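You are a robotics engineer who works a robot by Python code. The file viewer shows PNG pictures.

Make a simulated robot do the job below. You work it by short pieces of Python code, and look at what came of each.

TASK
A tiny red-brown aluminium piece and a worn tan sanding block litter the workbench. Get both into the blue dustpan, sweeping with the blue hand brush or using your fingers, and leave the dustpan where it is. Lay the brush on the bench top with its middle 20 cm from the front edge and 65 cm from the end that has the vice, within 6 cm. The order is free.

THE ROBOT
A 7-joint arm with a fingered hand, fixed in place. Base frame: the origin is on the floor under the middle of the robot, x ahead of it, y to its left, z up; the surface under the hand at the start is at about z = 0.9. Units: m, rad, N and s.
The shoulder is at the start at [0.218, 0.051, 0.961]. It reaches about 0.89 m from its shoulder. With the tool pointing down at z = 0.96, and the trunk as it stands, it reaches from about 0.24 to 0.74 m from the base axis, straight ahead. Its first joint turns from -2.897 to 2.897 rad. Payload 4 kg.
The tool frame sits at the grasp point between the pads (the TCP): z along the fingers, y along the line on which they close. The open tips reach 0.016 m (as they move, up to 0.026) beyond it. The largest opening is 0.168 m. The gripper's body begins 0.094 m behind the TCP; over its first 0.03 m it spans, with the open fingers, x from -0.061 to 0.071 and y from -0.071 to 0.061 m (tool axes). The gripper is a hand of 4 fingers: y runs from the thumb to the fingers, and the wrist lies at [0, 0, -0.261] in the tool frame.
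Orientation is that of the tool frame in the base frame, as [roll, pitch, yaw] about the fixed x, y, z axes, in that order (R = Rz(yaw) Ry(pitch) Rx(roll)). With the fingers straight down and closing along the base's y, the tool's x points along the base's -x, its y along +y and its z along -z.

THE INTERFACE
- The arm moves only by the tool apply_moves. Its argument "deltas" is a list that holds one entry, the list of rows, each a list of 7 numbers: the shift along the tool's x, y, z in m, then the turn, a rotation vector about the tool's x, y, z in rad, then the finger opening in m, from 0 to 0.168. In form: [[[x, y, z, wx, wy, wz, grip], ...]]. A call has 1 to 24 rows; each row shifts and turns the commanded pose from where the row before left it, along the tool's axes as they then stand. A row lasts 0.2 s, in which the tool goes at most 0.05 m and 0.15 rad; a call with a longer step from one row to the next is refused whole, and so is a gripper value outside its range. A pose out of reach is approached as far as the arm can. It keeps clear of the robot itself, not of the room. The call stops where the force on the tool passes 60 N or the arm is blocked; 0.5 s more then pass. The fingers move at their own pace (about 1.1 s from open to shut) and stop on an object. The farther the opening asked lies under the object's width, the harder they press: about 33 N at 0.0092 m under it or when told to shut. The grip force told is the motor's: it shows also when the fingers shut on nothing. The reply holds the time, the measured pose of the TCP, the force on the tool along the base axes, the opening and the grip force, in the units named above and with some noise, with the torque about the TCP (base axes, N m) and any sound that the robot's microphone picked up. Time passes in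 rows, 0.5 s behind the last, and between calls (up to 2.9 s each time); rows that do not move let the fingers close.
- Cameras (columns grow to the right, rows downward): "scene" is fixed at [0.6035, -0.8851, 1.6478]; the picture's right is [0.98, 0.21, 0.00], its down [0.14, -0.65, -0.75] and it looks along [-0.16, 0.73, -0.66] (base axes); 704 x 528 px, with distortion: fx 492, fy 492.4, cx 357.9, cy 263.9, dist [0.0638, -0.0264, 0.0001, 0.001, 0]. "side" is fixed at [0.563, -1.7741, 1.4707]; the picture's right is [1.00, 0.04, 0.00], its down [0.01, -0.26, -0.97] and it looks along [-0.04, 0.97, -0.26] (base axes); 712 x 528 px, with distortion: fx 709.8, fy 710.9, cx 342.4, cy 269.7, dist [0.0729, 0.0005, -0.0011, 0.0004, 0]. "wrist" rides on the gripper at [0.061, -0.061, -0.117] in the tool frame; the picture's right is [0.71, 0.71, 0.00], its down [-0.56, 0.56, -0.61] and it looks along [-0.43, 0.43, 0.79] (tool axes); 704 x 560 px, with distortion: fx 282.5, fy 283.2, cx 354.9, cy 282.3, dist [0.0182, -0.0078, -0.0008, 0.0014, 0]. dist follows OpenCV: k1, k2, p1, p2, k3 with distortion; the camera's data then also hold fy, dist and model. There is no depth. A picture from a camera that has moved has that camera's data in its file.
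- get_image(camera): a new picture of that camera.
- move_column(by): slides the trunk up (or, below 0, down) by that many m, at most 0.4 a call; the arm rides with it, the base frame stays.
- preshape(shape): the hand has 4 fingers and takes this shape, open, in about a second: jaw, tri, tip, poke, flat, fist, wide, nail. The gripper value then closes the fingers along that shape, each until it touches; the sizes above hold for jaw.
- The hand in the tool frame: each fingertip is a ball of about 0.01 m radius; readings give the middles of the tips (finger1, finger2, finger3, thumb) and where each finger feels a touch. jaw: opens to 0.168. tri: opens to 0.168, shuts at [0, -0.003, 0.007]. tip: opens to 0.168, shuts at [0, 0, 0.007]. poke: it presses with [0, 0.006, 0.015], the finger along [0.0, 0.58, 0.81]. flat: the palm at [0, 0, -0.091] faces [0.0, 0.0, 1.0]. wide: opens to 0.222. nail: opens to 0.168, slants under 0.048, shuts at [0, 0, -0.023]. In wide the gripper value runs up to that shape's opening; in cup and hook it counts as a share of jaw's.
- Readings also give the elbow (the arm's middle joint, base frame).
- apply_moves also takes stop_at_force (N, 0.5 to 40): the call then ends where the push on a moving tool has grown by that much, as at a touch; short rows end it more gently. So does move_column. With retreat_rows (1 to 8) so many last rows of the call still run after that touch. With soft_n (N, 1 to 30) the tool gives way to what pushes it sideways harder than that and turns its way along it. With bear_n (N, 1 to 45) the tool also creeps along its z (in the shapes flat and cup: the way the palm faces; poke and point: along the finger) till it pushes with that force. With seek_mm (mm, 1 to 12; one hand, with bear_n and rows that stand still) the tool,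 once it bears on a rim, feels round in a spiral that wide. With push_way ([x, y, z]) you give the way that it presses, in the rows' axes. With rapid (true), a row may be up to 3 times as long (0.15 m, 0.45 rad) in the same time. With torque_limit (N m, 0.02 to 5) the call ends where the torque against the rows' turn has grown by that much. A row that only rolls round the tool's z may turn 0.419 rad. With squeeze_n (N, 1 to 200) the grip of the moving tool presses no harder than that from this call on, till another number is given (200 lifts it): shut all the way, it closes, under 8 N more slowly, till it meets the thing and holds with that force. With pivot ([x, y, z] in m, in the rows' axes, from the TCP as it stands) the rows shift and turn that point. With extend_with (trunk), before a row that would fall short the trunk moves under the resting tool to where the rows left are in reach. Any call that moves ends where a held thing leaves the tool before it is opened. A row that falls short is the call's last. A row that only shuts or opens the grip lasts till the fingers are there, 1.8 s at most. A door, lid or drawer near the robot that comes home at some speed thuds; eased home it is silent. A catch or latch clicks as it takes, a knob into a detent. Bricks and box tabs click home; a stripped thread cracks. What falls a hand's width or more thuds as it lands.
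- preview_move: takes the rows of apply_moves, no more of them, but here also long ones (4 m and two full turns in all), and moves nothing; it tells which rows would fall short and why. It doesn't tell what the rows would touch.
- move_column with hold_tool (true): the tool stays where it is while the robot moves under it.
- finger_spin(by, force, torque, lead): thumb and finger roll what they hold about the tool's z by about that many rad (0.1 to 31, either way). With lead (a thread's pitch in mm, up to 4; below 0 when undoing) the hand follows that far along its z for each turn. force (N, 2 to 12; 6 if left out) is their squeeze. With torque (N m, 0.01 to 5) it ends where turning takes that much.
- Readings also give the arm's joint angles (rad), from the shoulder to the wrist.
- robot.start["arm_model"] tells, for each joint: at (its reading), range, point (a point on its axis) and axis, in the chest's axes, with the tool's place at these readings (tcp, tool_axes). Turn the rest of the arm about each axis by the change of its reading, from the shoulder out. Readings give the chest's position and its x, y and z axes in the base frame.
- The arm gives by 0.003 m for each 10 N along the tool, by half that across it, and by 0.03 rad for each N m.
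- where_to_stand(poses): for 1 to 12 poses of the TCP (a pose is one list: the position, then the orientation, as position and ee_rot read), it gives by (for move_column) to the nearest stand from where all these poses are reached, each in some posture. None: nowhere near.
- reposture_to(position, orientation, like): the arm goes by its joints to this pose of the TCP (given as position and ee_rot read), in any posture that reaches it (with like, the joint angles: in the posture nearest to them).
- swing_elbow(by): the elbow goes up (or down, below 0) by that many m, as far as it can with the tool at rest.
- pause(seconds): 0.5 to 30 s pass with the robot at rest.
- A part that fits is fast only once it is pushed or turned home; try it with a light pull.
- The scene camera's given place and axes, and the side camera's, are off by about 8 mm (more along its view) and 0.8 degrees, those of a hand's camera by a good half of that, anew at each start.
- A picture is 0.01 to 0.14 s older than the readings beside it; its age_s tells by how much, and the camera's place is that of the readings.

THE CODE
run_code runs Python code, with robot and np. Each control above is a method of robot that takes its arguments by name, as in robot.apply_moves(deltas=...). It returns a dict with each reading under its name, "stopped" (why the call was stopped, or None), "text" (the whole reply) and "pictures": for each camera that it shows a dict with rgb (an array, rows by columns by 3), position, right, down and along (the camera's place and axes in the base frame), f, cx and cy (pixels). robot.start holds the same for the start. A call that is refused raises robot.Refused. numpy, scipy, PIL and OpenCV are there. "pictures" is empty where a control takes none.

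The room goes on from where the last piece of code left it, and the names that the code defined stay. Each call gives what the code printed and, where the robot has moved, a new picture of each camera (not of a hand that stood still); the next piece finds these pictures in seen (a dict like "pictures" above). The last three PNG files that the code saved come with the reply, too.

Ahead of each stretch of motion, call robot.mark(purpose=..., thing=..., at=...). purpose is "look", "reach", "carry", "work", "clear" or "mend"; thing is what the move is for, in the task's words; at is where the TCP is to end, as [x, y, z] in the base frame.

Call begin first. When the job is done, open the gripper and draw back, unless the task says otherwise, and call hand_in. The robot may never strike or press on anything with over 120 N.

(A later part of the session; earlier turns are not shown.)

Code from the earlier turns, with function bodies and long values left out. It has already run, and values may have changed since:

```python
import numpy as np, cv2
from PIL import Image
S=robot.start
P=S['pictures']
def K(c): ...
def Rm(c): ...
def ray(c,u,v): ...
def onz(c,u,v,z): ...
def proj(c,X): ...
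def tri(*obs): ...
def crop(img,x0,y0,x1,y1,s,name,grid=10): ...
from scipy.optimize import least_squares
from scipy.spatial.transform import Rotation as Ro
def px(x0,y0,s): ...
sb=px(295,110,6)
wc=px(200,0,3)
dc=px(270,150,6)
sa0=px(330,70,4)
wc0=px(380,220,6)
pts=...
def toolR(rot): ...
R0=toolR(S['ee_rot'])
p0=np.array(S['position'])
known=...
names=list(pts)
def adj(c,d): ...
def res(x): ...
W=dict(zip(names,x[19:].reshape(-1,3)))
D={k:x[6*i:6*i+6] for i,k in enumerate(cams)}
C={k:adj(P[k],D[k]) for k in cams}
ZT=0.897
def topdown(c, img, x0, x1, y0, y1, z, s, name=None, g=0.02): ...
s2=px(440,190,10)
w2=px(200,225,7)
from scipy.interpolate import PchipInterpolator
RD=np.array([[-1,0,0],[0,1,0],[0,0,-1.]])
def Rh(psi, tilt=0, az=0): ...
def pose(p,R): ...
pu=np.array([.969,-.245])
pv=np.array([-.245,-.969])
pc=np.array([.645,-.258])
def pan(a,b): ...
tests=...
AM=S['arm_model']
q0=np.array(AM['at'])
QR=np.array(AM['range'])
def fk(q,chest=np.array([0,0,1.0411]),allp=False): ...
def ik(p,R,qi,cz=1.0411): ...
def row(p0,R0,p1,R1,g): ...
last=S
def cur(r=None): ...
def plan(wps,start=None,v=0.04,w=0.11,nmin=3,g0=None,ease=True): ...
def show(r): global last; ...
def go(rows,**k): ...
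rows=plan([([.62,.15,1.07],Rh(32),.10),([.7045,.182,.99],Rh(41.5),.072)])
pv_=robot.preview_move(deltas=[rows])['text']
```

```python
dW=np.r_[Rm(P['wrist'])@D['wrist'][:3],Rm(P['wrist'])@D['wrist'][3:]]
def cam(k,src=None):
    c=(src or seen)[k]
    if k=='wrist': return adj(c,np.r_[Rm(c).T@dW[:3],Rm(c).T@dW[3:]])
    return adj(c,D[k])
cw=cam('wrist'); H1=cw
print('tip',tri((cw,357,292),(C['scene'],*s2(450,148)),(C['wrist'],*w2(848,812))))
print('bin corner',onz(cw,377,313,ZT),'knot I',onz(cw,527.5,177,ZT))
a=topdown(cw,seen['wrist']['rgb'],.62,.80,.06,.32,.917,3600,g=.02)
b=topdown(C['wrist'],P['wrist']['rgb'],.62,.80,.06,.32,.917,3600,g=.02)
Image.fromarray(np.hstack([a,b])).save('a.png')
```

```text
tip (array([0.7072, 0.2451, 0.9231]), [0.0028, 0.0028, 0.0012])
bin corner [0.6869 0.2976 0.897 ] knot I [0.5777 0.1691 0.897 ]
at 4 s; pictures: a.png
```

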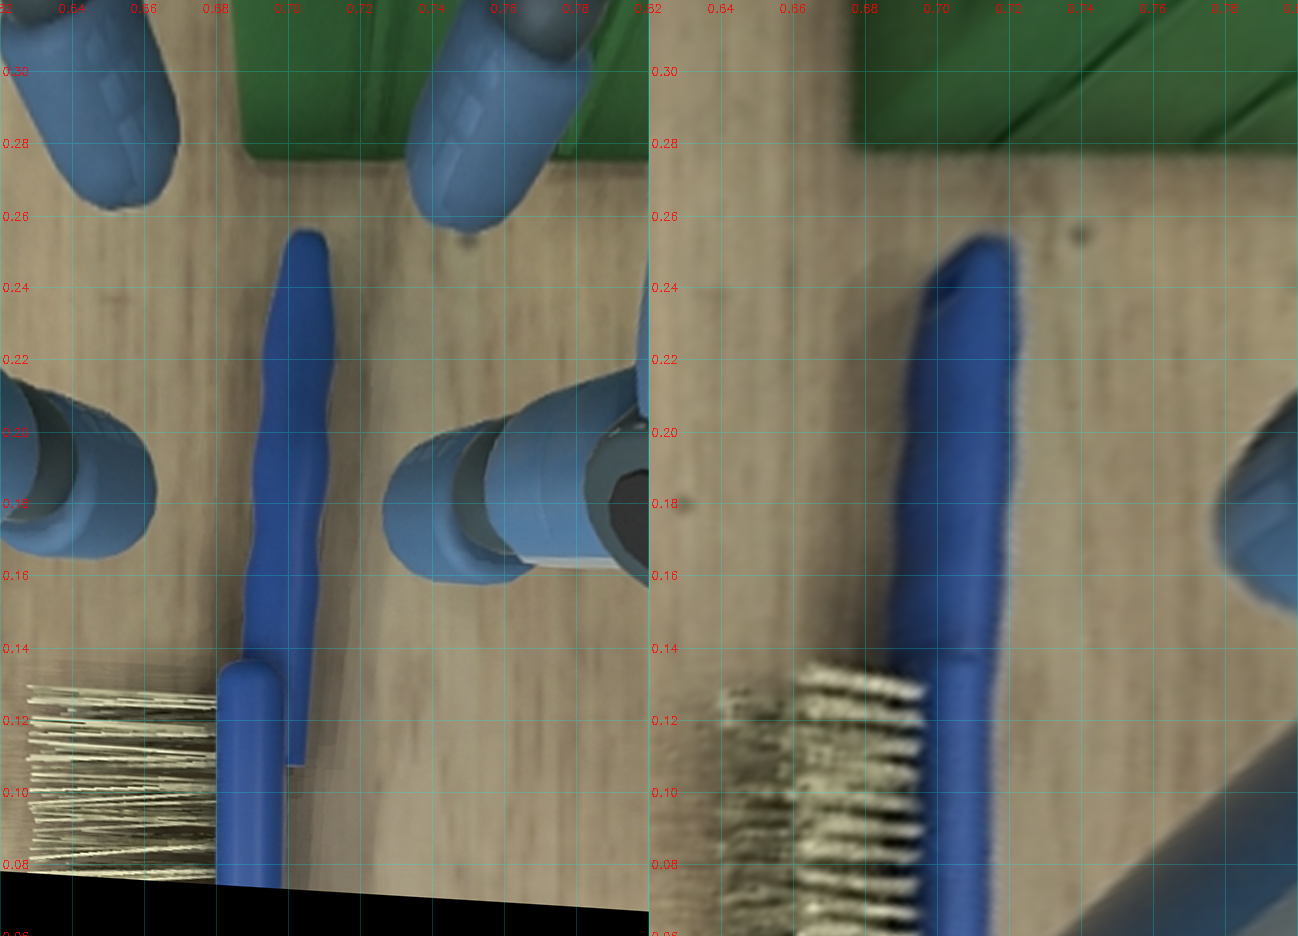

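```python
V1=dict(seen); r1=last
crop(seen['wrist']['rgb'],230,150,510,370,4,'a.png',20)
crop(seen['scene']['rgb'],450,165,530,235,10,'b.png',10)
crop(seen['side']['rgb'],395,230,465,285,12,'c.png',10)
for X in [p0+R0@np.array(t) for t in S['fingertips']]: print(proj(P['wrist'],X))
p1,R1=cur()
for X in [p1+R1@np.array(t) for t in last['fingertips']]: print(proj(seen['wrist'],X),proj(C['scene'],X),proj(C['side'],X))
print(onz(cw,40,117,ZT), W['L'],onz(C['scene'],*s2(628,200),ZT),onz(C['wrist'],*w2(805,866),ZT),onz(C['wrist'],*w2(856,538),ZT))
```

```text
[[529.2579 128.8064]]
[[455.3811 347.3756]]
[[260.8996 348.271 ]]
[[189.0927 129.371 ]]
[[417.0123 218.1889]] [[471.9707 202.2979]] [[416.1204 261.3477]]
[[402.3468 311.4653]] [[474.6463 189.3403]] [[416.5399 256.1427]]
[[302.1155 310.1992]] [[499.5154 193.1393]] [[437.9962 256.9625]]
[[286.2171 217.8995]] [[498.22  205.909]] [[438.5419 261.6497]]
[0.8993 0.1119 0.897 ] [0.846  0.0364 0.8971] [0.7604 0.27   0.897 ] [0.7603 0.2692 0.897 ] [0.6441 0.1899 0.897 ]
at 4 s; pictures: a.png, b.png, c.png
```

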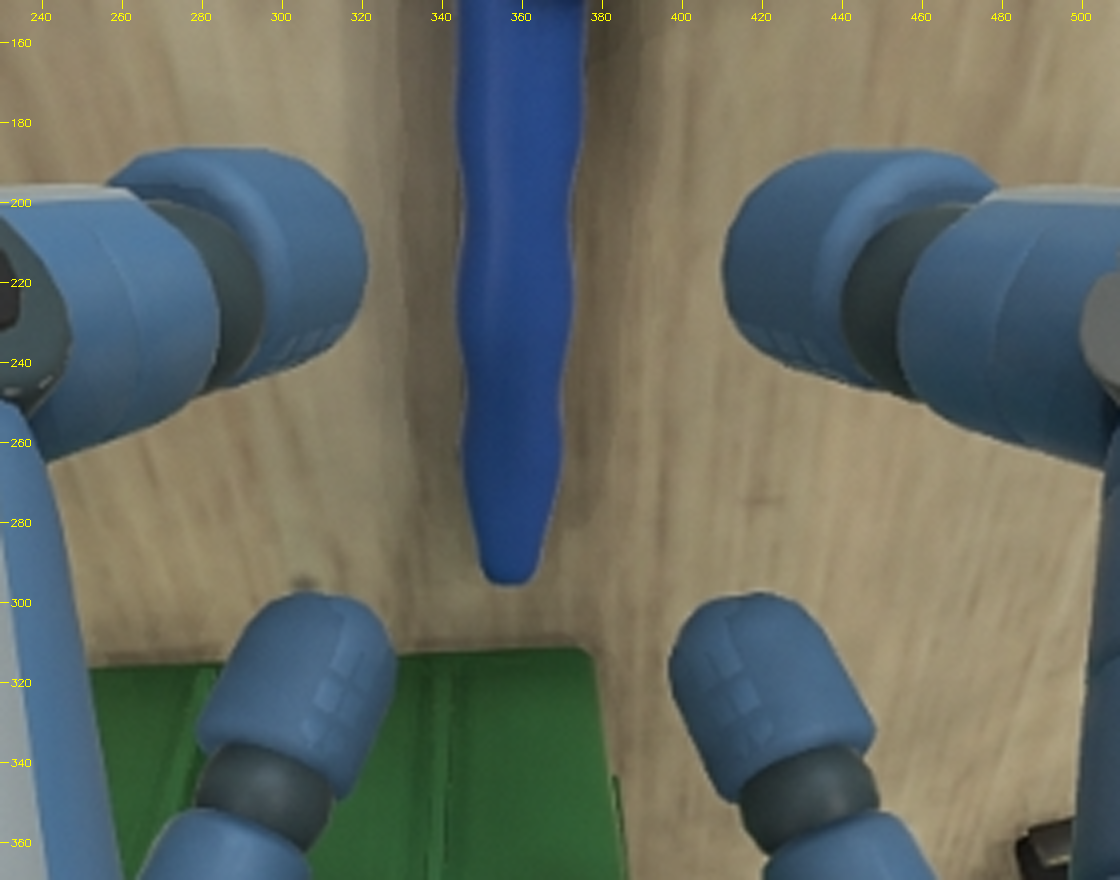

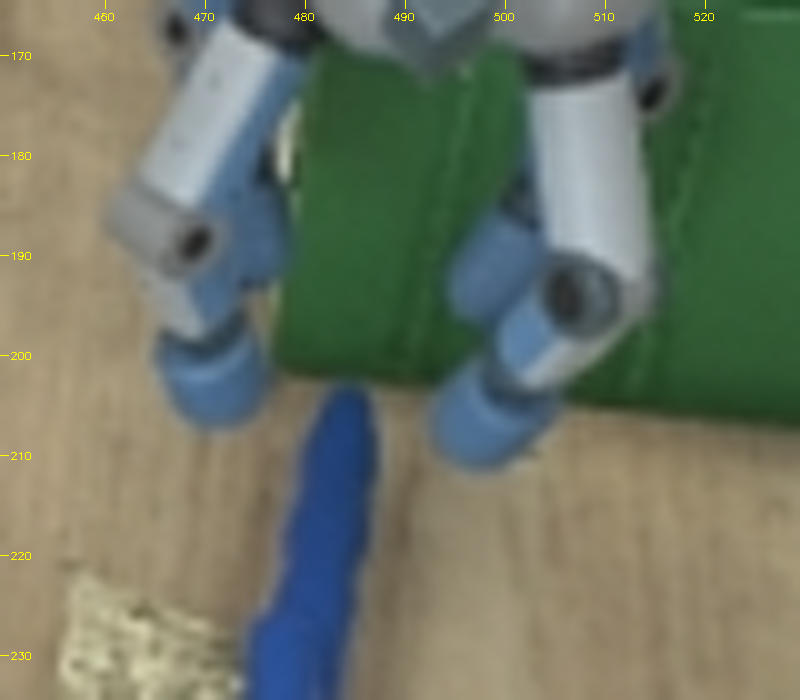

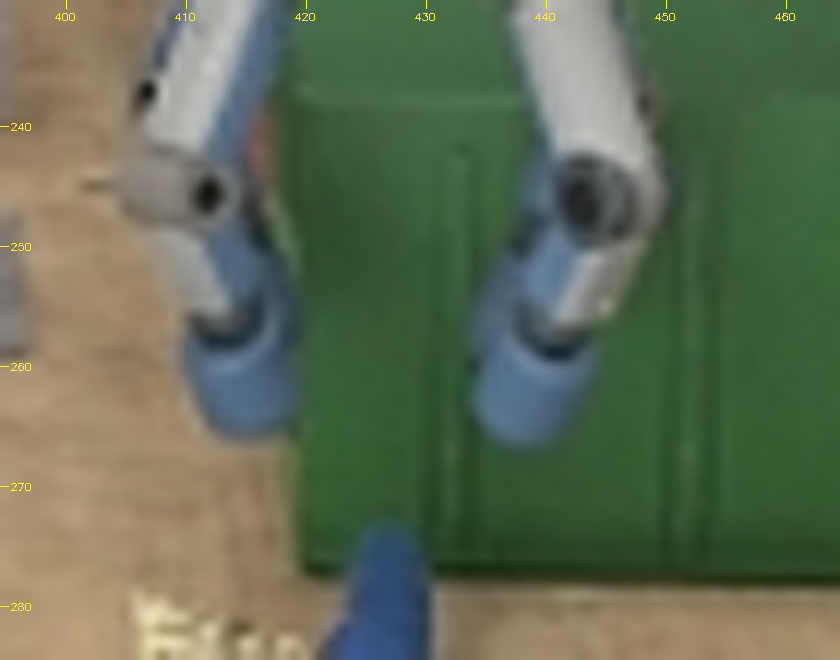

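```python
RAW={'scene':P['scene'],'side':P['side'],'wrist':P['wrist'],'w1':V1['wrist']}
wa=px(230,150,4)
pts['I'][1]['w1']=(527.5,177)
pts['Q']=(1,{'scene':s2(628,200),'wrist':w2(805,866),'w1':wa(304,584)})
pts['pb1']=(1,{'wrist':wc0(329,288),'scene':sb(552,516)})
T1=[p1+R1@np.array(t) for t in r1['fingertips']]
known=known[:4]+[(T1[0],{'w1':(434,216.5),'scene':(471.2,202.3),'side':(415.3,261.5)}),(T1[1],{'w1':(414,314)}),(T1[2],{'w1':(311,313),'scene':(498.6,192.5)}),(T1[3],{'w1':(299,216),'scene':(497.5,206.6),'side':(438,262.2)})]
def wadj(c,d): return adj(c,np.r_[Rm(c).T@d[:3],Rm(c).T@d[3:]])
def mk(x): return {k:(adj(c,x[0:6]) if k=='scene' else adj(c,x[6:12]) if k=='side' else wadj(c,x[12:18])) for k,c in RAW.items()}
def fit():
    global names,W,D,C,dW,ZT
    names=list(pts)
    def res(x):
        Cc=mk(x); zt=x[18]; X=x[19:].reshape(-1,3); r=[]
        for i in range(3):
            f=.7 if i==2 else 1
            r+=list(x[6*i:6*i+3]/(0.006*f))+list(x[6*i+3:6*i+6]/(0.009*f))
        for n,Xi in zip(names,X):
            for k,uv in pts[n][1].items(): r+=list((proj(Cc[k],Xi)[0]-uv)/((0.4 if len(n)==1 else .8)*(1 if k in('scene','side') else 2.5)))
            if pts[n][0]: r.append((Xi[2]-zt)/(0.0003 if len(n)==1 else .002))
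        for Xi,o in known:
            for k,uv in o.items(): r+=list((proj(Cc[k],Xi)[0]-uv)/(.8 if k in('scene','side') else 2))
        return np.array(r)
    x0=np.r_[np.zeros(18),.9,np.ravel([tri(*[(RAW[k],*uv) for k,uv in pts[n][1].items()])[0] for n in names])]
    sol=least_squares(res,x0); x=sol.x; print(sol.cost,len(sol.fun),x[:18].reshape(3,6),x[18])
    W=dict(zip(names,x[19:].reshape(-1,3))); D={'scene':x[:6],'side':x[6:12]}; dW=x[12:18]; C=mk(x); ZT=x[18]
fit()
for n in names: print(n,W[n])
cw=cam('wrist')
a=topdown(cw,seen['wrist']['rgb'],.62,.80,.06,.32,.917,3600,g=.02)
b=topdown(C['wrist'],P['wrist']['rgb'],.62,.80,.06,.32,.917,3600,g=.02)
Image.fromarray(np.hstack([a,b])).save('a.png')
```

```text
17.137906864080296 211 [[ 0.004  -0.0032  0.0032  0.015  -0.0023 -0.0015]
 [-0.0023  0.0065  0.0018 -0.0016 -0.0003  0.0092]
 [-0.0076 -0.0008  0.0036 -0.0003  0.0084 -0.0007]] 0.8995831077960893
A [0.3491 0.1127 0.8996]
B [0.3864 0.149  0.8996]
C [0.424  0.0691 0.8996]
D [0.496  0.037  0.8996]
E [0.6178 0.0351 0.8996]
F [ 0.3492 -0.0762  0.8996]
G [ 0.4038 -0.1177  0.8996]
H [0.3494 0.2637 0.8996]
I [0.5855 0.1665 0.8996]
J [0.5549 0.0344 0.8996]
K [ 0.4431 -0.2339  0.8995]
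L [0.847  0.0348 0.8996]
M [ 0.9191 -0.0003  0.8996]
N [ 0.8702 -0.4236  0.8996]
O [0.6567 0.7241 0.8996]
c1 [ 0.3196 -0.4466  0.8991]
c2 [ 0.9633 -0.4443  0.8997]
c3 [0.3193 1.0385 0.8995]
screw [0.4201 0.2617 0.9499]
panBL [ 0.6446 -0.2553  0.9456]
panBR [ 0.8792 -0.3141  0.9457]
panFL [ 0.5925 -0.4644  0.9   ]
panFR [ 0.8253 -0.5221  0.8986]
blk1 [ 0.3732 -0.3486  0.927 ]
blk2 [ 0.4631 -0.4059  0.9258]
blk3 [ 0.4301 -0.4521  0.9235]
blk4 [ 0.3407 -0.3992  0.9263]
blk3b [ 0.43   -0.4564  0.8999]
Q [0.7607 0.2665 0.8996]
pb1 [0.4477 0.2702 0.8995]
at 4 s; pictures: a.png
```

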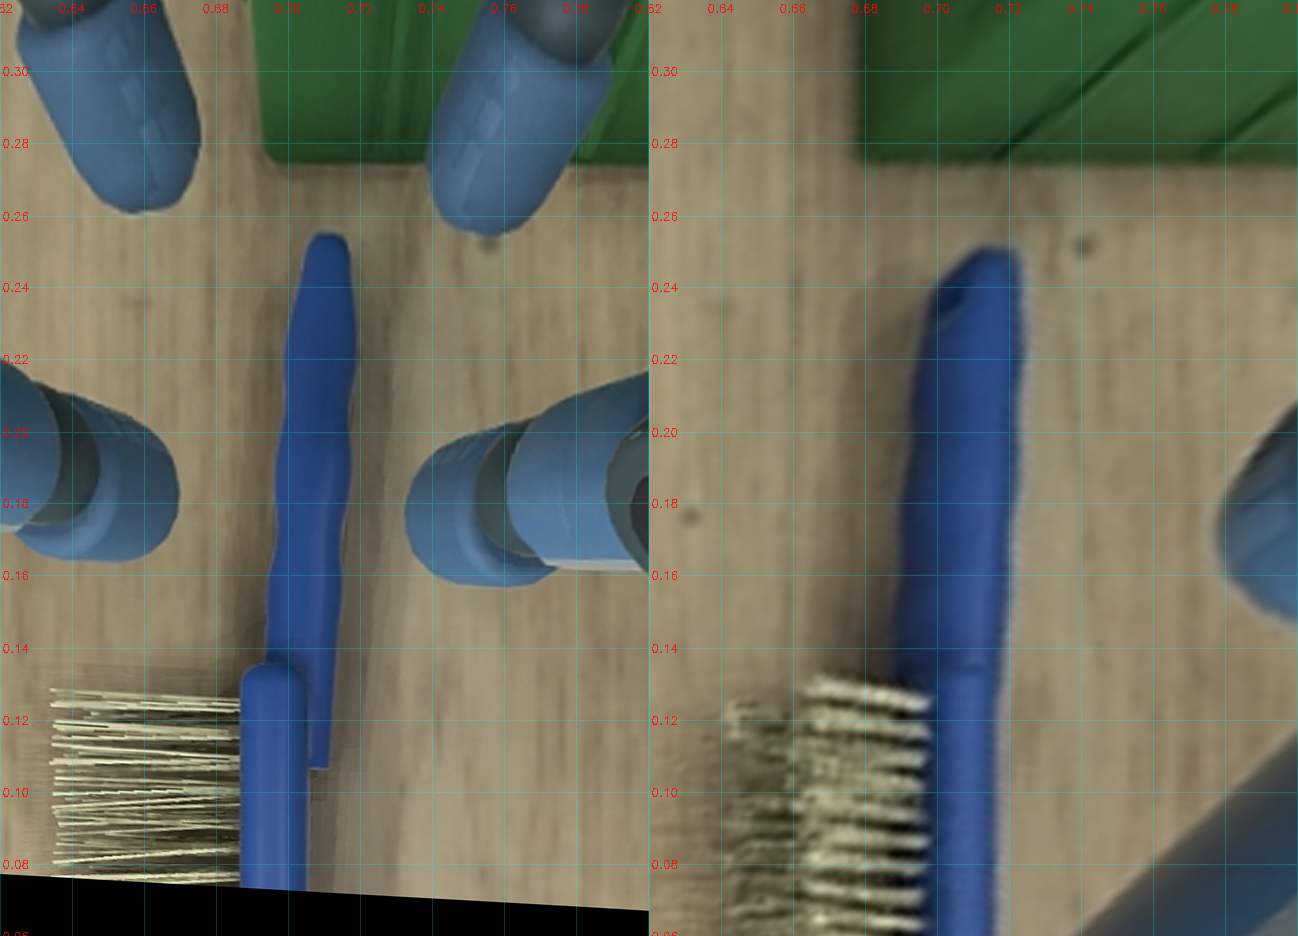

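```python
robot.mark(purpose='reach',thing='blue hand brush',at=[0.7065,0.178,0.923])
rows=plan([([.7065,.178,.923],Rh(41.5),.068)],v=.022)
rows+= [[0,0,0,0,0,0,0.0]]
print(len(rows))
r=go(rows,squeeze_n=14)
```

```text
7
time_s: 8.0
position: [0.7081, 0.1784, 0.9238]
ee_rot: [-3.139, 0.001, -2.408]
contact_force: [0.2, 0.7, -0.4]
ft_torque: [0.03, 0.0, 0.03]
width: 0.0347
finger_force: 9.8
shape: jaw
fingertips: [[0.0266, 0.0002, 0.0064], [-0.0001, 0.0262, 0.0064], [-0.0252, 0.0004, 0.0061], [0.0003, -0.0241, 0.0062]]
touch: [[0.0219, -0.0045, 0.0065], [-0.0049, 0.0209, 0.0054], [-0.0203, 0.0052, 0.0058], [0.0056, -0.0192, 0.0057]]
joint angles: [-0.291, 0.03, 0.857, 1.045, 0.003, 1.236, -2.044]
elbow: [0.4319, 0.104, 1.2419]
joints allow a turn about the tool's z of: [5.061, -1.047]
trunk travel left (down, up): [-0.585, 0.005]
chest position: [-0.0003, 0.0012, 1.0995]
chest axes: [[1.0, 0.0, -0.0002], [0.0, 1.0, -0.0002], [0.0002, 0.0002, 1.0]]
tips base [[0.6882 0.1607 0.9174]
 [0.6906 0.1979 0.9173]
 [0.7266 0.1956 0.9177]
 [0.724  0.1603 0.9177]]
at 8 s; pictures: scene, wrist, side
```

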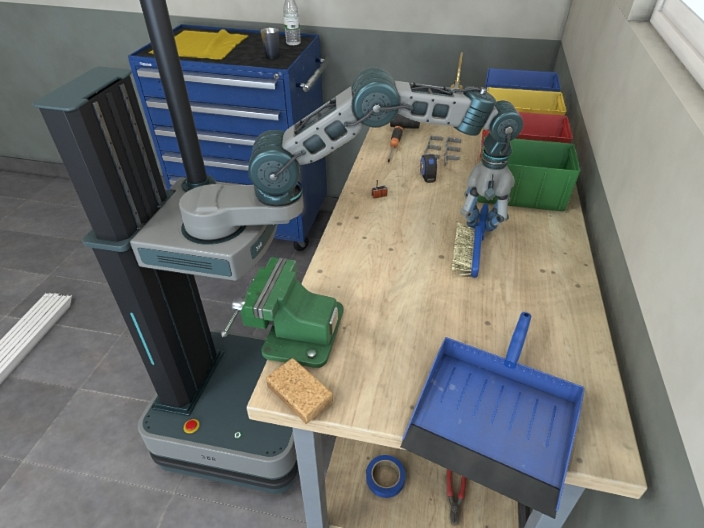

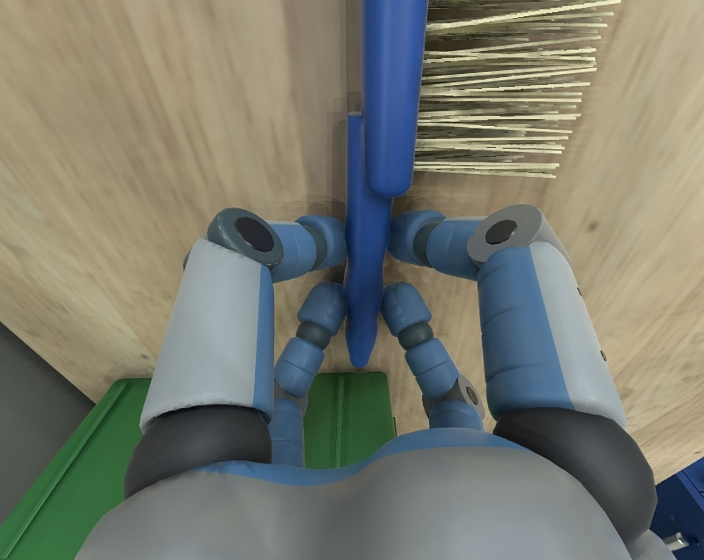

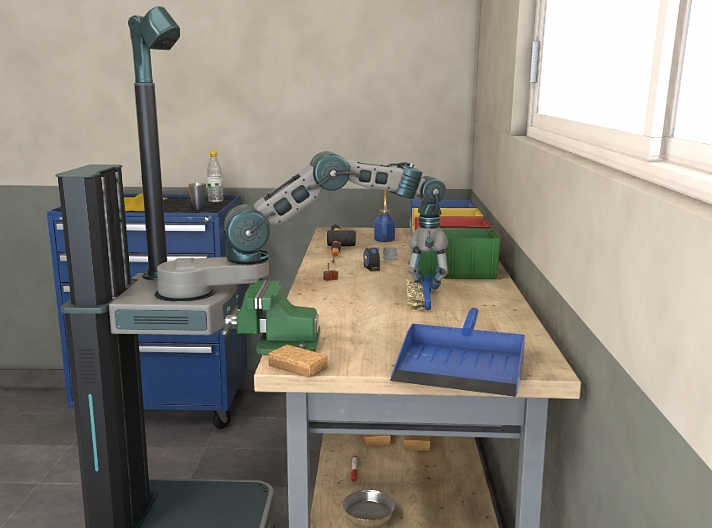

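```python
robot.mark(purpose='carry',thing='blue hand brush',at=[0.5375,0.264,0.9235])
Rb=cur()[1]; Rb=Rh(42)
rows=plan([([.702,.178,.952],Rb,0),([.625,.218,.975],Rb,0),([.547,.26,.958],Rb,0),([.5375,.264,.934],Rb,0)],g0=0,v=.034)
print(len(rows),plan.pts)
r=go(rows)
if not r['stopped']:
    rows=plan([([.5375,.264,.9228],Rb,0)],g0=0,v=.005,ease=False)
    r=go(rows,stop_at_force=3)
```

```text
10 [[0.7072 0.1781 0.9337]
 [0.7016 0.178  0.9526]
 [0.6778 0.1885 0.9661]
 [0.6524 0.2027 0.9724]
 [0.6265 0.2172 0.975 ]
 [0.6003 0.2314 0.9735]
 [0.5746 0.2457 0.9689]
 [0.5496 0.2588 0.9597]
 [0.54   0.2631 0.9436]
 [0.5375 0.264  0.934 ]]
time_s: 10.5
position: [0.5363, 0.2647, 0.9339]
ee_rot: [-3.137, 0.001, -2.408]
contact_force: [-0.1, -0.8, -0.8]
ft_torque: [-0.05, -0.02, 0.05]
width: 0.0347
finger_force: 14.4
shape: jaw
fingertips: [[0.0265, 0.0005, 0.0056], [-0.0003, 0.0253, 0.0058], [-0.0249, -0.0002, 0.0049], [0.0003, -0.0228, 0.0053]]
touch: [[0.0224, -0.005, 0.0056], [-0.0043, 0.02, 0.0067], [-0.0198, 0.0043, 0.0057], [0.0034, -0.0191, 0.0062]]
joint angles: [-0.515, 0.007, 0.354, 1.843, 0.005, 0.941, -1.801]
elbow: [0.3129, 0.1432, 1.3374]
joints allow a turn about the tool's z of: [5.061, -1.222]
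trunk travel left (down, up): [-0.585, 0.005]
chest position: [-0.0006, -0.0005, 1.0999]
chest axes: [[1.0, 0.0, -0.0002], [0.0, 1.0, -0.0003], [0.0002, 0.0003, 1.0]]
tips base [[0.5163 0.2473 0.9283]
 [0.5196 0.2837 0.928 ]
 [0.5549 0.2812 0.929 ]
 [0.5514 0.2475 0.9287]]
time_s: 11.7
position: [0.5361, 0.2638, 0.9239]
ee_rot: [3.139, -0.008, -2.417]
contact_force: [0.1, 1.0, 0.2]
ft_torque: [-0.29, 0.02, 0.08]
width: 0.0348
finger_force: 14.4
shape: jaw
fingertips: [[0.0265, 0.0005, 0.0056], [-0.0003, 0.0253, 0.0058], [-0.0254, 0.0004, 0.0061], [0.0003, -0.0228, 0.0053]]
touch: [[0.0215, -0.0045, 0.0069], [-0.0049, 0.0201, 0.006], [-0.0191, 0.0048, 0.0065], [0.0042, -0.0191, 0.0049]]
joint angles: [-0.511, 0.009, 0.382, 1.838, 0.002, 0.929, -1.794]
elbow: [0.3209, 0.1481, 1.3311]
joints allow a turn about the tool's z of: [5.061, -1.222]
trunk travel left (down, up): [-0.585, 0.005]
chest position: [-0.0007, -0.0006, 1.0999]
chest axes: [[1.0, 0.0, -0.0001], [0.0, 1.0, -0.0002], [0.0001, 0.0002, 1.0]]
tips base [[0.5159 0.2466 0.9185]
 [0.5195 0.2829 0.9182]
 [0.5548 0.2809 0.9176]
 [0.5509 0.2465 0.9185]]
at 12 s; pictures: scene, wrist, side
```

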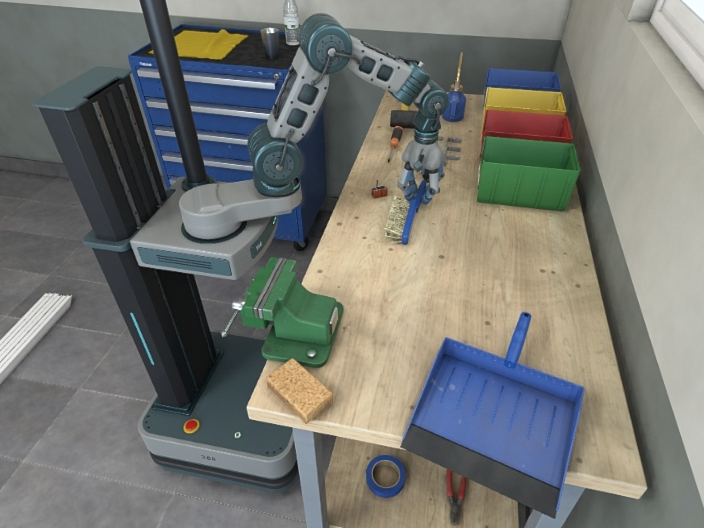

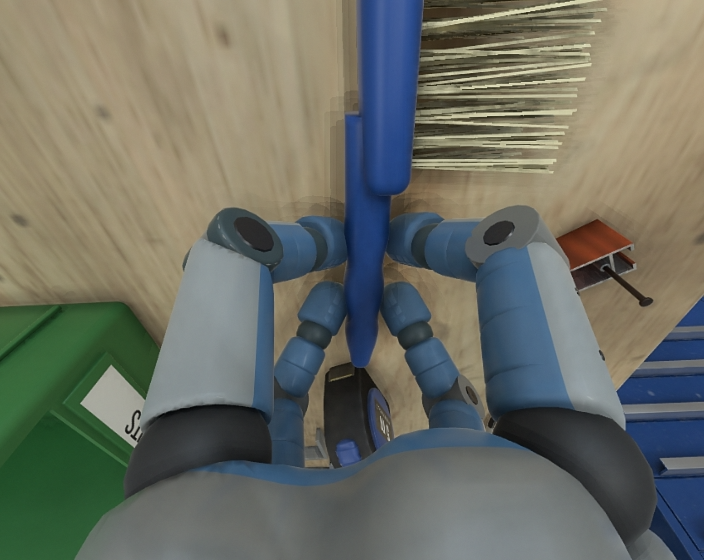

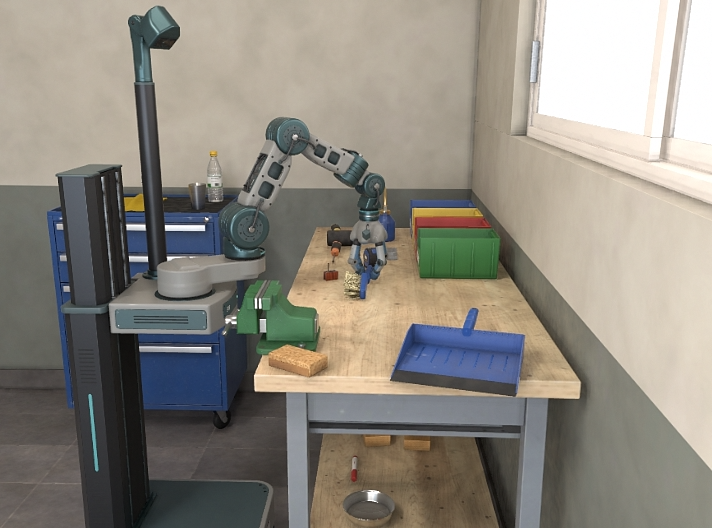

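```python
cw=cam('wrist'); V2=dict(seen)
crop(seen['wrist']['rgb'],545,205,665,320,8,'a.png',10)
print('screw',tri((cw,646,301),(C['scene'],*sb(494,423)),(C['wrist'],*wc(762,818))))
print('b0',onz(cw,597,219.5,ZT),onz(C['wrist'],*wc0(388,170),ZT),onz(C['scene'],*sb(472,528),ZT))
print('t0',tri((cw,635,246),(C['wrist'],*wc0(415,218))))
print('t1',tri((cw,636,267),(C['wrist'],*wc0(468,232))))
print([onz(C['wrist'],*wc0(*q),ZT+.025) for q in [(415,218),(349,338),(408,346),(468,232)]])
print([onz(cam('wrist',V1),*q,ZT) for q in [(648,285),(657,303)]],[onz(cam('wrist',V1),*q,ZT+.025) for q in [(671,304),(672,313)]])
```

```text
screw (array([0.4203, 0.2644, 0.9487]), [0.0017, 0.0007, 0.0015])
b0 [0.4132 0.2526 0.8996] [0.4141 0.2499 0.8996] [0.4132 0.2515 0.8996]
t0 (array([0.4134, 0.252 , 0.9248]), [0.0018, 0.0018])
t1 (array([0.406 , 0.2649, 0.9248]), [0.0013, 0.0013])
[array([0.4133, 0.2499, 0.9246]), array([0.4479, 0.2703, 0.9246]), array([0.438 , 0.2842, 0.9246]), array([0.4059, 0.2634, 0.9246])]
[array([0.4427, 0.2741, 0.8996]), array([0.421 , 0.2979, 0.8996])] [array([0.4429, 0.2751, 0.9246]), array([0.4353, 0.2862, 0.9246])]
at 12 s; pictures: a.png
```

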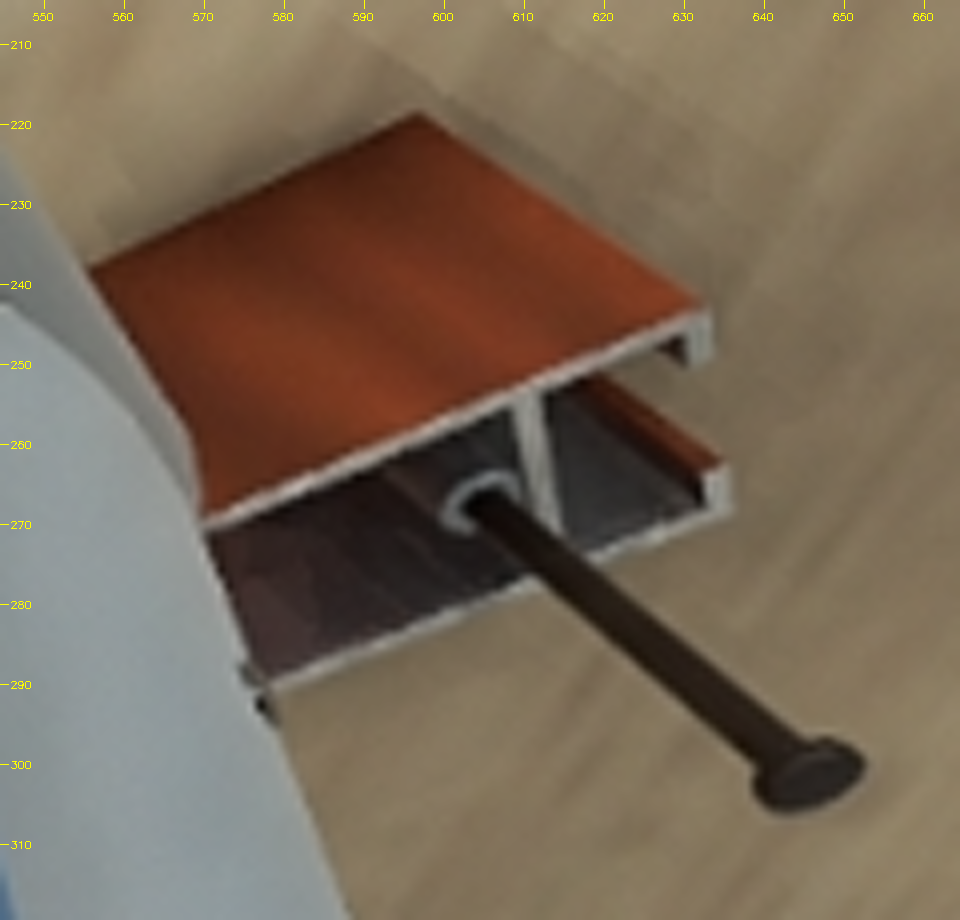

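```python
robot.mark(purpose='clear',thing='blue hand brush',at=[0.53,0.264,0.965])
p,R=cur()
Rp=Rh(31,5,31); PP=np.array([.4253,.2685,.9225])
rowsA=[[0,0,0,0,0,0,.064]]+plan([([p[0]-.002,p[1],.962],Rh(41),.066)],g0=.064,v=.02,ease=False)
stA=plan.end
rowsB=plan([([.505,.265,.988],Rh(38,1,31),.066),([.44,.268,.992],Rh(32,4.5,31),.066),([.4245,.268,.965],Rp,.066),(PP,Rp,.064)],start=stA,g0=.066,v=.026)
print(len(rowsA),len(rowsB),plan.pts)
print(robot.preview_move(deltas=[rowsA+rowsB])['text'])
r=go(rowsA)
if not r['stopped']:
    robot.mark(purpose='reach',thing='red-brown aluminium piece',at=list(map(float,PP)))
    rowsB=plan([([.505,.265,.988],Rh(38,1,31),.066),([.44,.268,.992],Rh(32,4.5,31),.066),([.4245,.268,.965],Rp,.066),(PP,Rp,.064)],g0=.066,v=.026)
    r=go(rowsB)
```

```text
4 9 [[0.529  0.264  0.9689]
 [0.5174 0.2645 0.9816]
 [0.4935 0.2656 0.9893]
 [0.4678 0.267  0.9911]
 [0.442  0.268  0.992 ]
 [0.4262 0.268  0.9739]
 [0.4246 0.2681 0.9483]
 [0.4249 0.2684 0.9311]
 [0.4253 0.2685 0.9225]]
every row is in reach
fingertips at the last pose, as now bent (base frame): [[0.405, 0.255, 0.913], [0.414, 0.29, 0.916], [0.449, 0.281, 0.918], [0.439, 0.249, 0.916]]
time_s: 13.9
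position: [0.5348, 0.2639, 0.9627]
ee_rot: [3.139, 0.009, -2.426]
contact_force: [-0.5, -0.1, -0.7]
ft_torque: [0.01, -0.01, 0.03]
width: 0.0671
finger_force: 0.1
shape: jaw
fingertips: [[0.0419, -0.0004, 0.0064], [-0.001, 0.0423, 0.0064], [-0.0427, 0.0003, 0.0058], [0.0004, -0.0419, 0.0059]]
joint angles: [-0.539, 0.052, 0.298, 1.819, -0.009, 1.014, -1.791]
elbow: [0.2984, 0.1371, 1.3398]
joints allow a turn about the tool's z of: [5.061, -1.396]
trunk travel left (down, up): [-0.585, 0.005]
chest position: [0.0005, -0.0002, 1.101]
chest axes: [[1.0, 0.0, 0.0001], [0.0, 1.0, -0.0001], [-0.0001, 0.0001, 1.0]]
tips base [[0.5035 0.2362 0.9559]
 [0.5078 0.2965 0.9564]
 [0.5669 0.2922 0.9573]
 [0.562  0.2321 0.9567]]
time_s: 16.2
position: [0.4271, 0.267, 0.9216]
ee_rot: [-3.14, 0.089, -2.595]
contact_force: [0.0, -0.6, -0.1]
ft_torque: [0.0, 0.02, -0.02]
width: 0.064
finger_force: 0.1
shape: jaw
fingertips: [[0.0412, -0.0006, 0.0069], [-0.0001, 0.0413, 0.0067], [-0.0406, -0.0002, 0.0071], [-0.0005, -0.0416, 0.0062]]
joint angles: [-0.681, 0.072, 0.016, 2.358, 0.009, 0.679, -1.513]
elbow: [0.2206, 0.1302, 1.363]
joints allow a turn about the tool's z of: [4.712, -1.745]
trunk travel left (down, up): [-0.585, 0.005]
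chest position: [0.0005, -0.0001, 1.1006]
chest axes: [[1.0, 0.0, 0.0001], [0.0, 1.0, -0.0002], [-0.0001, 0.0002, 1.0]]
tips base [[0.3929 0.2455 0.9111]
 [0.4062 0.3026 0.9149]
 [0.4623 0.2882 0.9181]
 [0.4496 0.232  0.9155]]
at 16 s; pictures: scene, wrist, side
```

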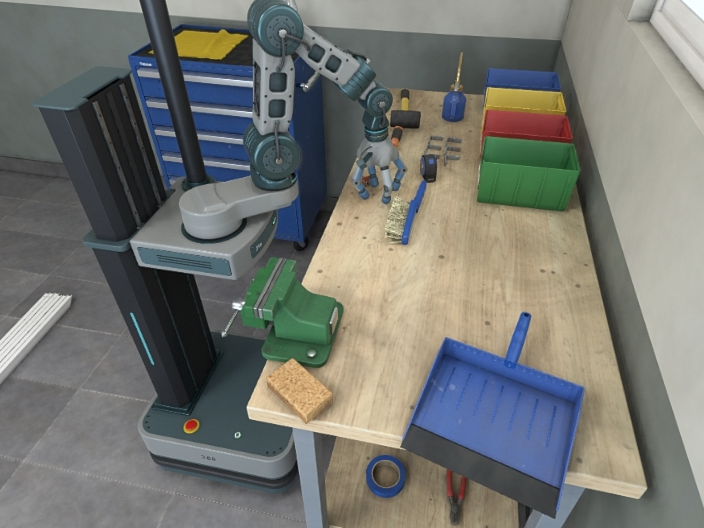

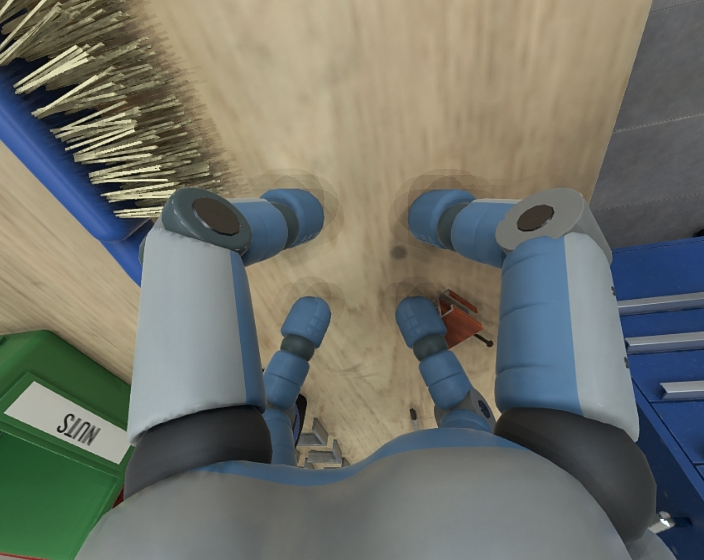

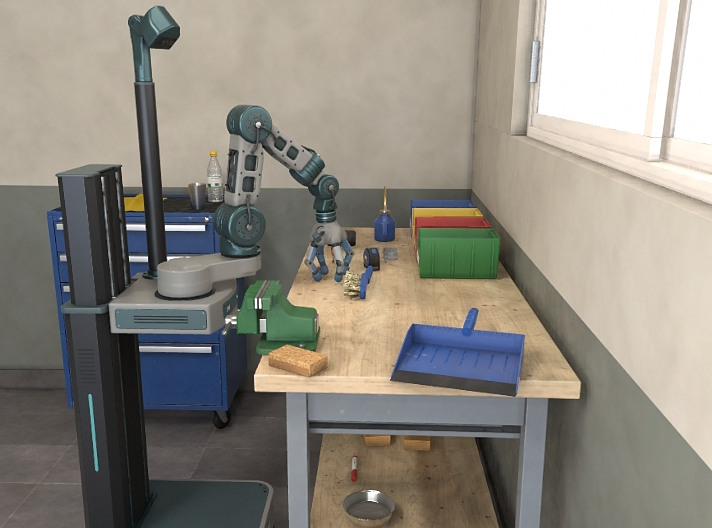

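```python
V3=dict(seen); r3=last
crop(seen['wrist']['rgb'],385,230,515,370,7,'a.png',10)
crop(seen['scene']['rgb'],340,140,440,220,10,'b.png',10)
crop(seen['side']['rgb'],295,235,385,305,11,'c.png',10)
cw=cam('wrist')
print(onz(cw,399,253,ZT),W['H'],W['B'])
print([onz(cw,*q,ZT+.008) for q in [(446,291),(478,308),(480,330),(448,347),(490,343)]])
print(r['text'],r['stopped'])
```

```text
[0.4095 0.2701 0.8996] [0.3494 0.2637 0.8996] [0.3864 0.149  0.8996]
[array([0.3865, 0.296 , 0.9076]), array([0.3685, 0.3135, 0.9076]), array([0.3665, 0.3347, 0.9076]), array([0.3868, 0.3501, 0.9076]), array([0.3595, 0.3497, 0.9076])]
time_s: 16.2
position: [0.4271, 0.267, 0.9216]
ee_rot: [-3.14, 0.089, -2.595]
contact_force: [0.0, -0.6, -0.1]
ft_torque: [0.0, 0.02, -0.02]
width: 0.064
finger_force: 0.1
shape: jaw
fingertips: [[0.0412, -0.0006, 0.0069], [-0.0001, 0.0413, 0.0067], [-0.0406, -0.0002, 0.0071], [-0.0005, -0.0416, 0.0062]]
joint angles: [-0.681, 0.072, 0.016, 2.358, 0.009, 0.679, -1.513]
elbow: [0.2206, 0.1302, 1.363]
joints allow a turn about the tool's z of: [4.712, -1.745]
trunk travel left (down, up): [-0.585, 0.005]
chest position: [0.0005, -0.0001, 1.1006]
chest axes: [[1.0, 0.0, 0.0001], [0.0, 1.0, -0.0002], [-0.0001, 0.0002, 1.0]] None
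at 16 s; pictures: a.png, b.png, c.png
```

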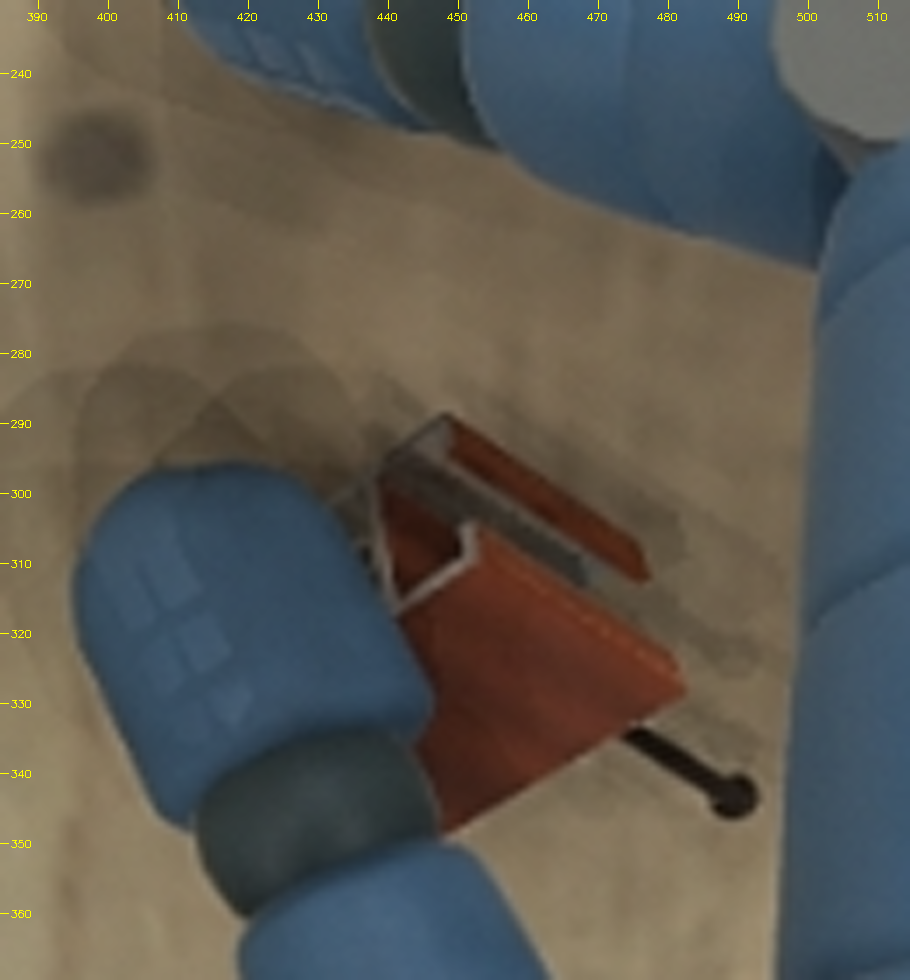

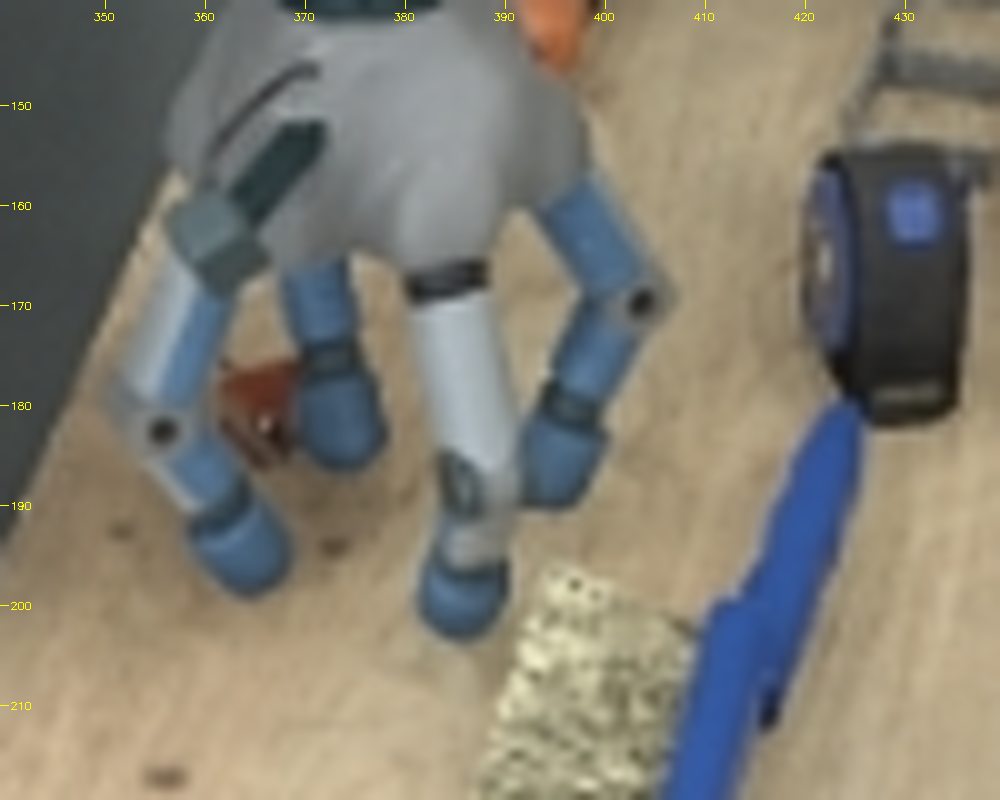

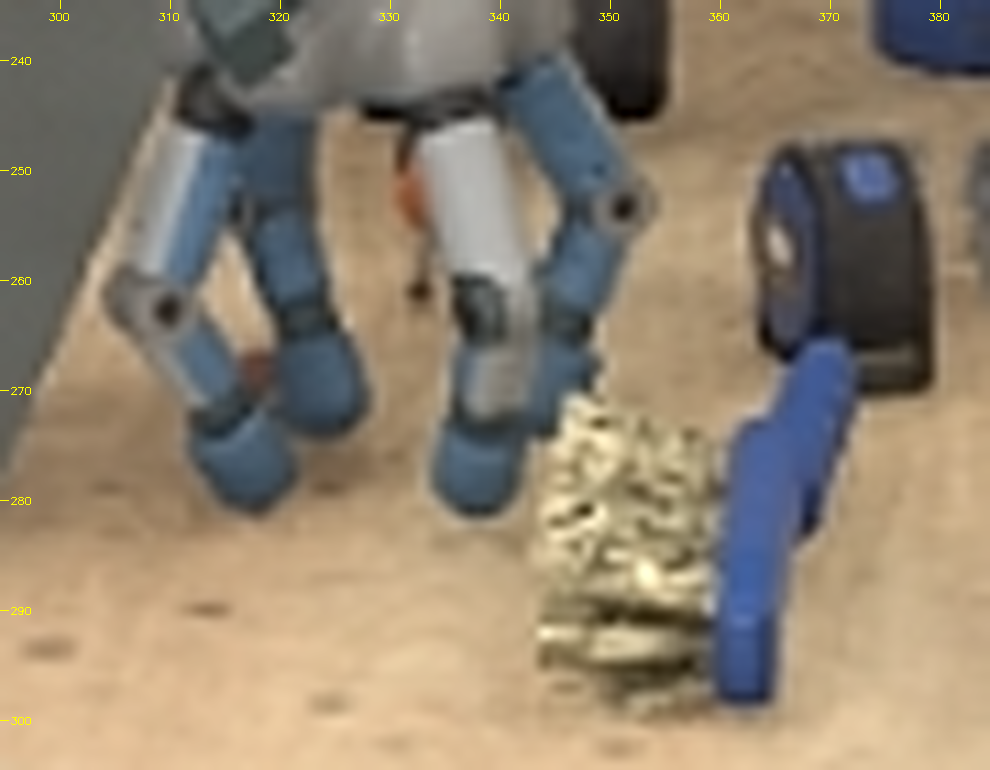

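```python
w3=px(385,230,7); cw=cam('wrist')
A=onz(cw,*w3(446,413),ZT); B=onz(cw,*w3(650,580),ZT)
A2=onz(cw,*w3(472,562),ZT+.016); B2=onz(cw,*w3(685,692),ZT+.016); E2=onz(cw,*w3(442,836),ZT+.016); F2=onz(cw,*w3(397,612),ZT+.016)
print(A,B,A2,B2,E2,F2,onz(cw,*w3(735,796),ZT+.008))
dl=(E2-B2); print(np.degrees(np.arctan2(dl[1],dl[0])), np.degrees(np.arctan2(*(B2-A2)[1::-1])),np.degrees(np.arctan2(*(B-A)[1::-1])))
dl/=np.linalg.norm(dl); print('centre',(A2+B2)/2+.02*dl)
s3=px(340,140,10); print(onz(cam('scene'),*s3(220,385),ZT+.016),onz(cam('scene'),*s3(262,468),ZT))
print('bristle corner',tri((cam('scene'),*s3(552,565)),(cam('side'),*px(295,235,11)(575,398))))
```

```text
[0.384  0.302  0.8996] [0.3664 0.3266 0.8996] [0.3849 0.3036 0.9156] [0.3677 0.323  0.9156] [0.3882 0.3408 0.9156] [0.391  0.3087 0.9156] [0.3598 0.3499 0.9076]
41.01115420908993 131.48021665919723 125.56445581087634
centre [0.3914 0.3264 0.9156]
[0.3659 0.3197 0.9156] [0.3816 0.304  0.8996]
bristle corner (array([0.4779, 0.2081, 0.9408]), [0.0, 0.0])
at 16 s; pictures: none, as the robot has not moved
```

```python
robot.mark(purpose='mend',thing='red-brown aluminium piece',at=[0.391,0.327,0.995])
p,R=cur(); Rp=Rh(-50,7,-50)
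rows=plan([([p[0]+.002,p[1]-.002,.965],R,.064),([.415,.285,.995],Rh(10,4,0),.064),([.388,.330,1.0],Rp,.064)],g0=.064,v=.025,w=.125)
for q in rows: q[6]=.064
print(len(rows),plan.pts)
t=robot.preview_move(deltas=[rows])['text']; print(t)
if t.startswith('every'):
    r=go(rows)
    if not r['stopped']: show(robot.preshape(shape='tip'))
```

```text
16 [[0.4278 0.2662 0.9294]
 [0.4288 0.2653 0.9451]
 [0.4289 0.2653 0.9688]
 [0.4243 0.2716 0.9835]
 [0.4198 0.278  0.9907]
 [0.4156 0.2842 0.9948]
 [0.4118 0.2899 0.996 ]
 [0.4082 0.2955 0.997 ]
 [0.4047 0.301  0.9979]
 [0.4014 0.3063 0.9985]
 [0.3982 0.3115 0.9991]
 [0.3953 0.3165 0.9995]
 [0.3926 0.3212 0.9998]
 [0.3901 0.3257 0.9999]
 [0.3887 0.3286 1.    ]
 [0.388  0.33   1.    ]]
every row is in reach
fingertips at the last pose, as now bent (base frame): [[0.361, 0.362, 0.988], [0.42, 0.357, 0.993], [0.414, 0.299, 0.998], [0.355, 0.303, 0.993]]
time_s: 20.1
position: [0.387, 0.3318, 1.0006]
ee_rot: [3.141, 0.118, 2.264]
contact_force: [-0.1, -0.7, -0.1]
ft_torque: [0.0, -0.01, -0.01]
width: 0.0643
finger_force: 0.1
shape: jaw
fingertips: [[0.0422, 0.0006, 0.0071], [-0.0002, 0.0424, 0.007], [-0.0422, -0.0005, 0.0068], [-0.0005, -0.0416, 0.0062]]
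joint angles: [-1.075, 0.278, 0.021, 2.044, 0.25, 1.077, -0.113]
elbow: [0.1702, 0.1752, 1.3612]
joints allow a turn about the tool's z of: [3.316, -3.142]
trunk travel left (down, up): [-0.585, 0.005]
chest position: [0.0006, -0.0001, 1.1008]
chest axes: [[1.0, 0.0, 0.0], [0.0, 1.0, -0.0002], [0.0, 0.0002, 1.0]]
tips base [[0.3612 0.3638 0.9886]
 [0.4203 0.3581 0.9937]
 [0.4139 0.2986 0.9988]
 [0.3558 0.3043 0.9945]]
time_s: 21.0
position: [0.3869, 0.3317, 1.0005]
ee_rot: [3.141, 0.116, 2.266]
contact_force: [0.1, 0.5, -0.6]
ft_torque: [0.03, 0.02, 0.02]
width: 0.1663
finger_force: 0.0
shape: tip
fingertips: [[0.1153, 0.0, -0.0053], [-0.0002, 0.0899, 0.0077], [-0.1158, -0.0005, -0.0068], [0.0008, -0.0908, 0.0078]]
joint angles: [-1.075, 0.278, 0.021, 2.046, 0.248, 1.075, -0.115]
elbow: [0.1702, 0.1752, 1.3612]
trunk travel left (down, up): [-0.585, 0.005]
chest position: [0.0006, -0.0001, 1.1008]
chest axes: [[1.0, 0.0, 0.0], [0.0, 1.0, -0.0002], [0.0, 0.0002, 1.0]]
tips base [[0.3131 0.4201 0.9924]
 [0.4566 0.3885 0.9929]
 [0.4597 0.2437 1.0207]
 [0.3172 0.2735 0.9926]]
at 21 s; pictures: scene, wrist, side
```

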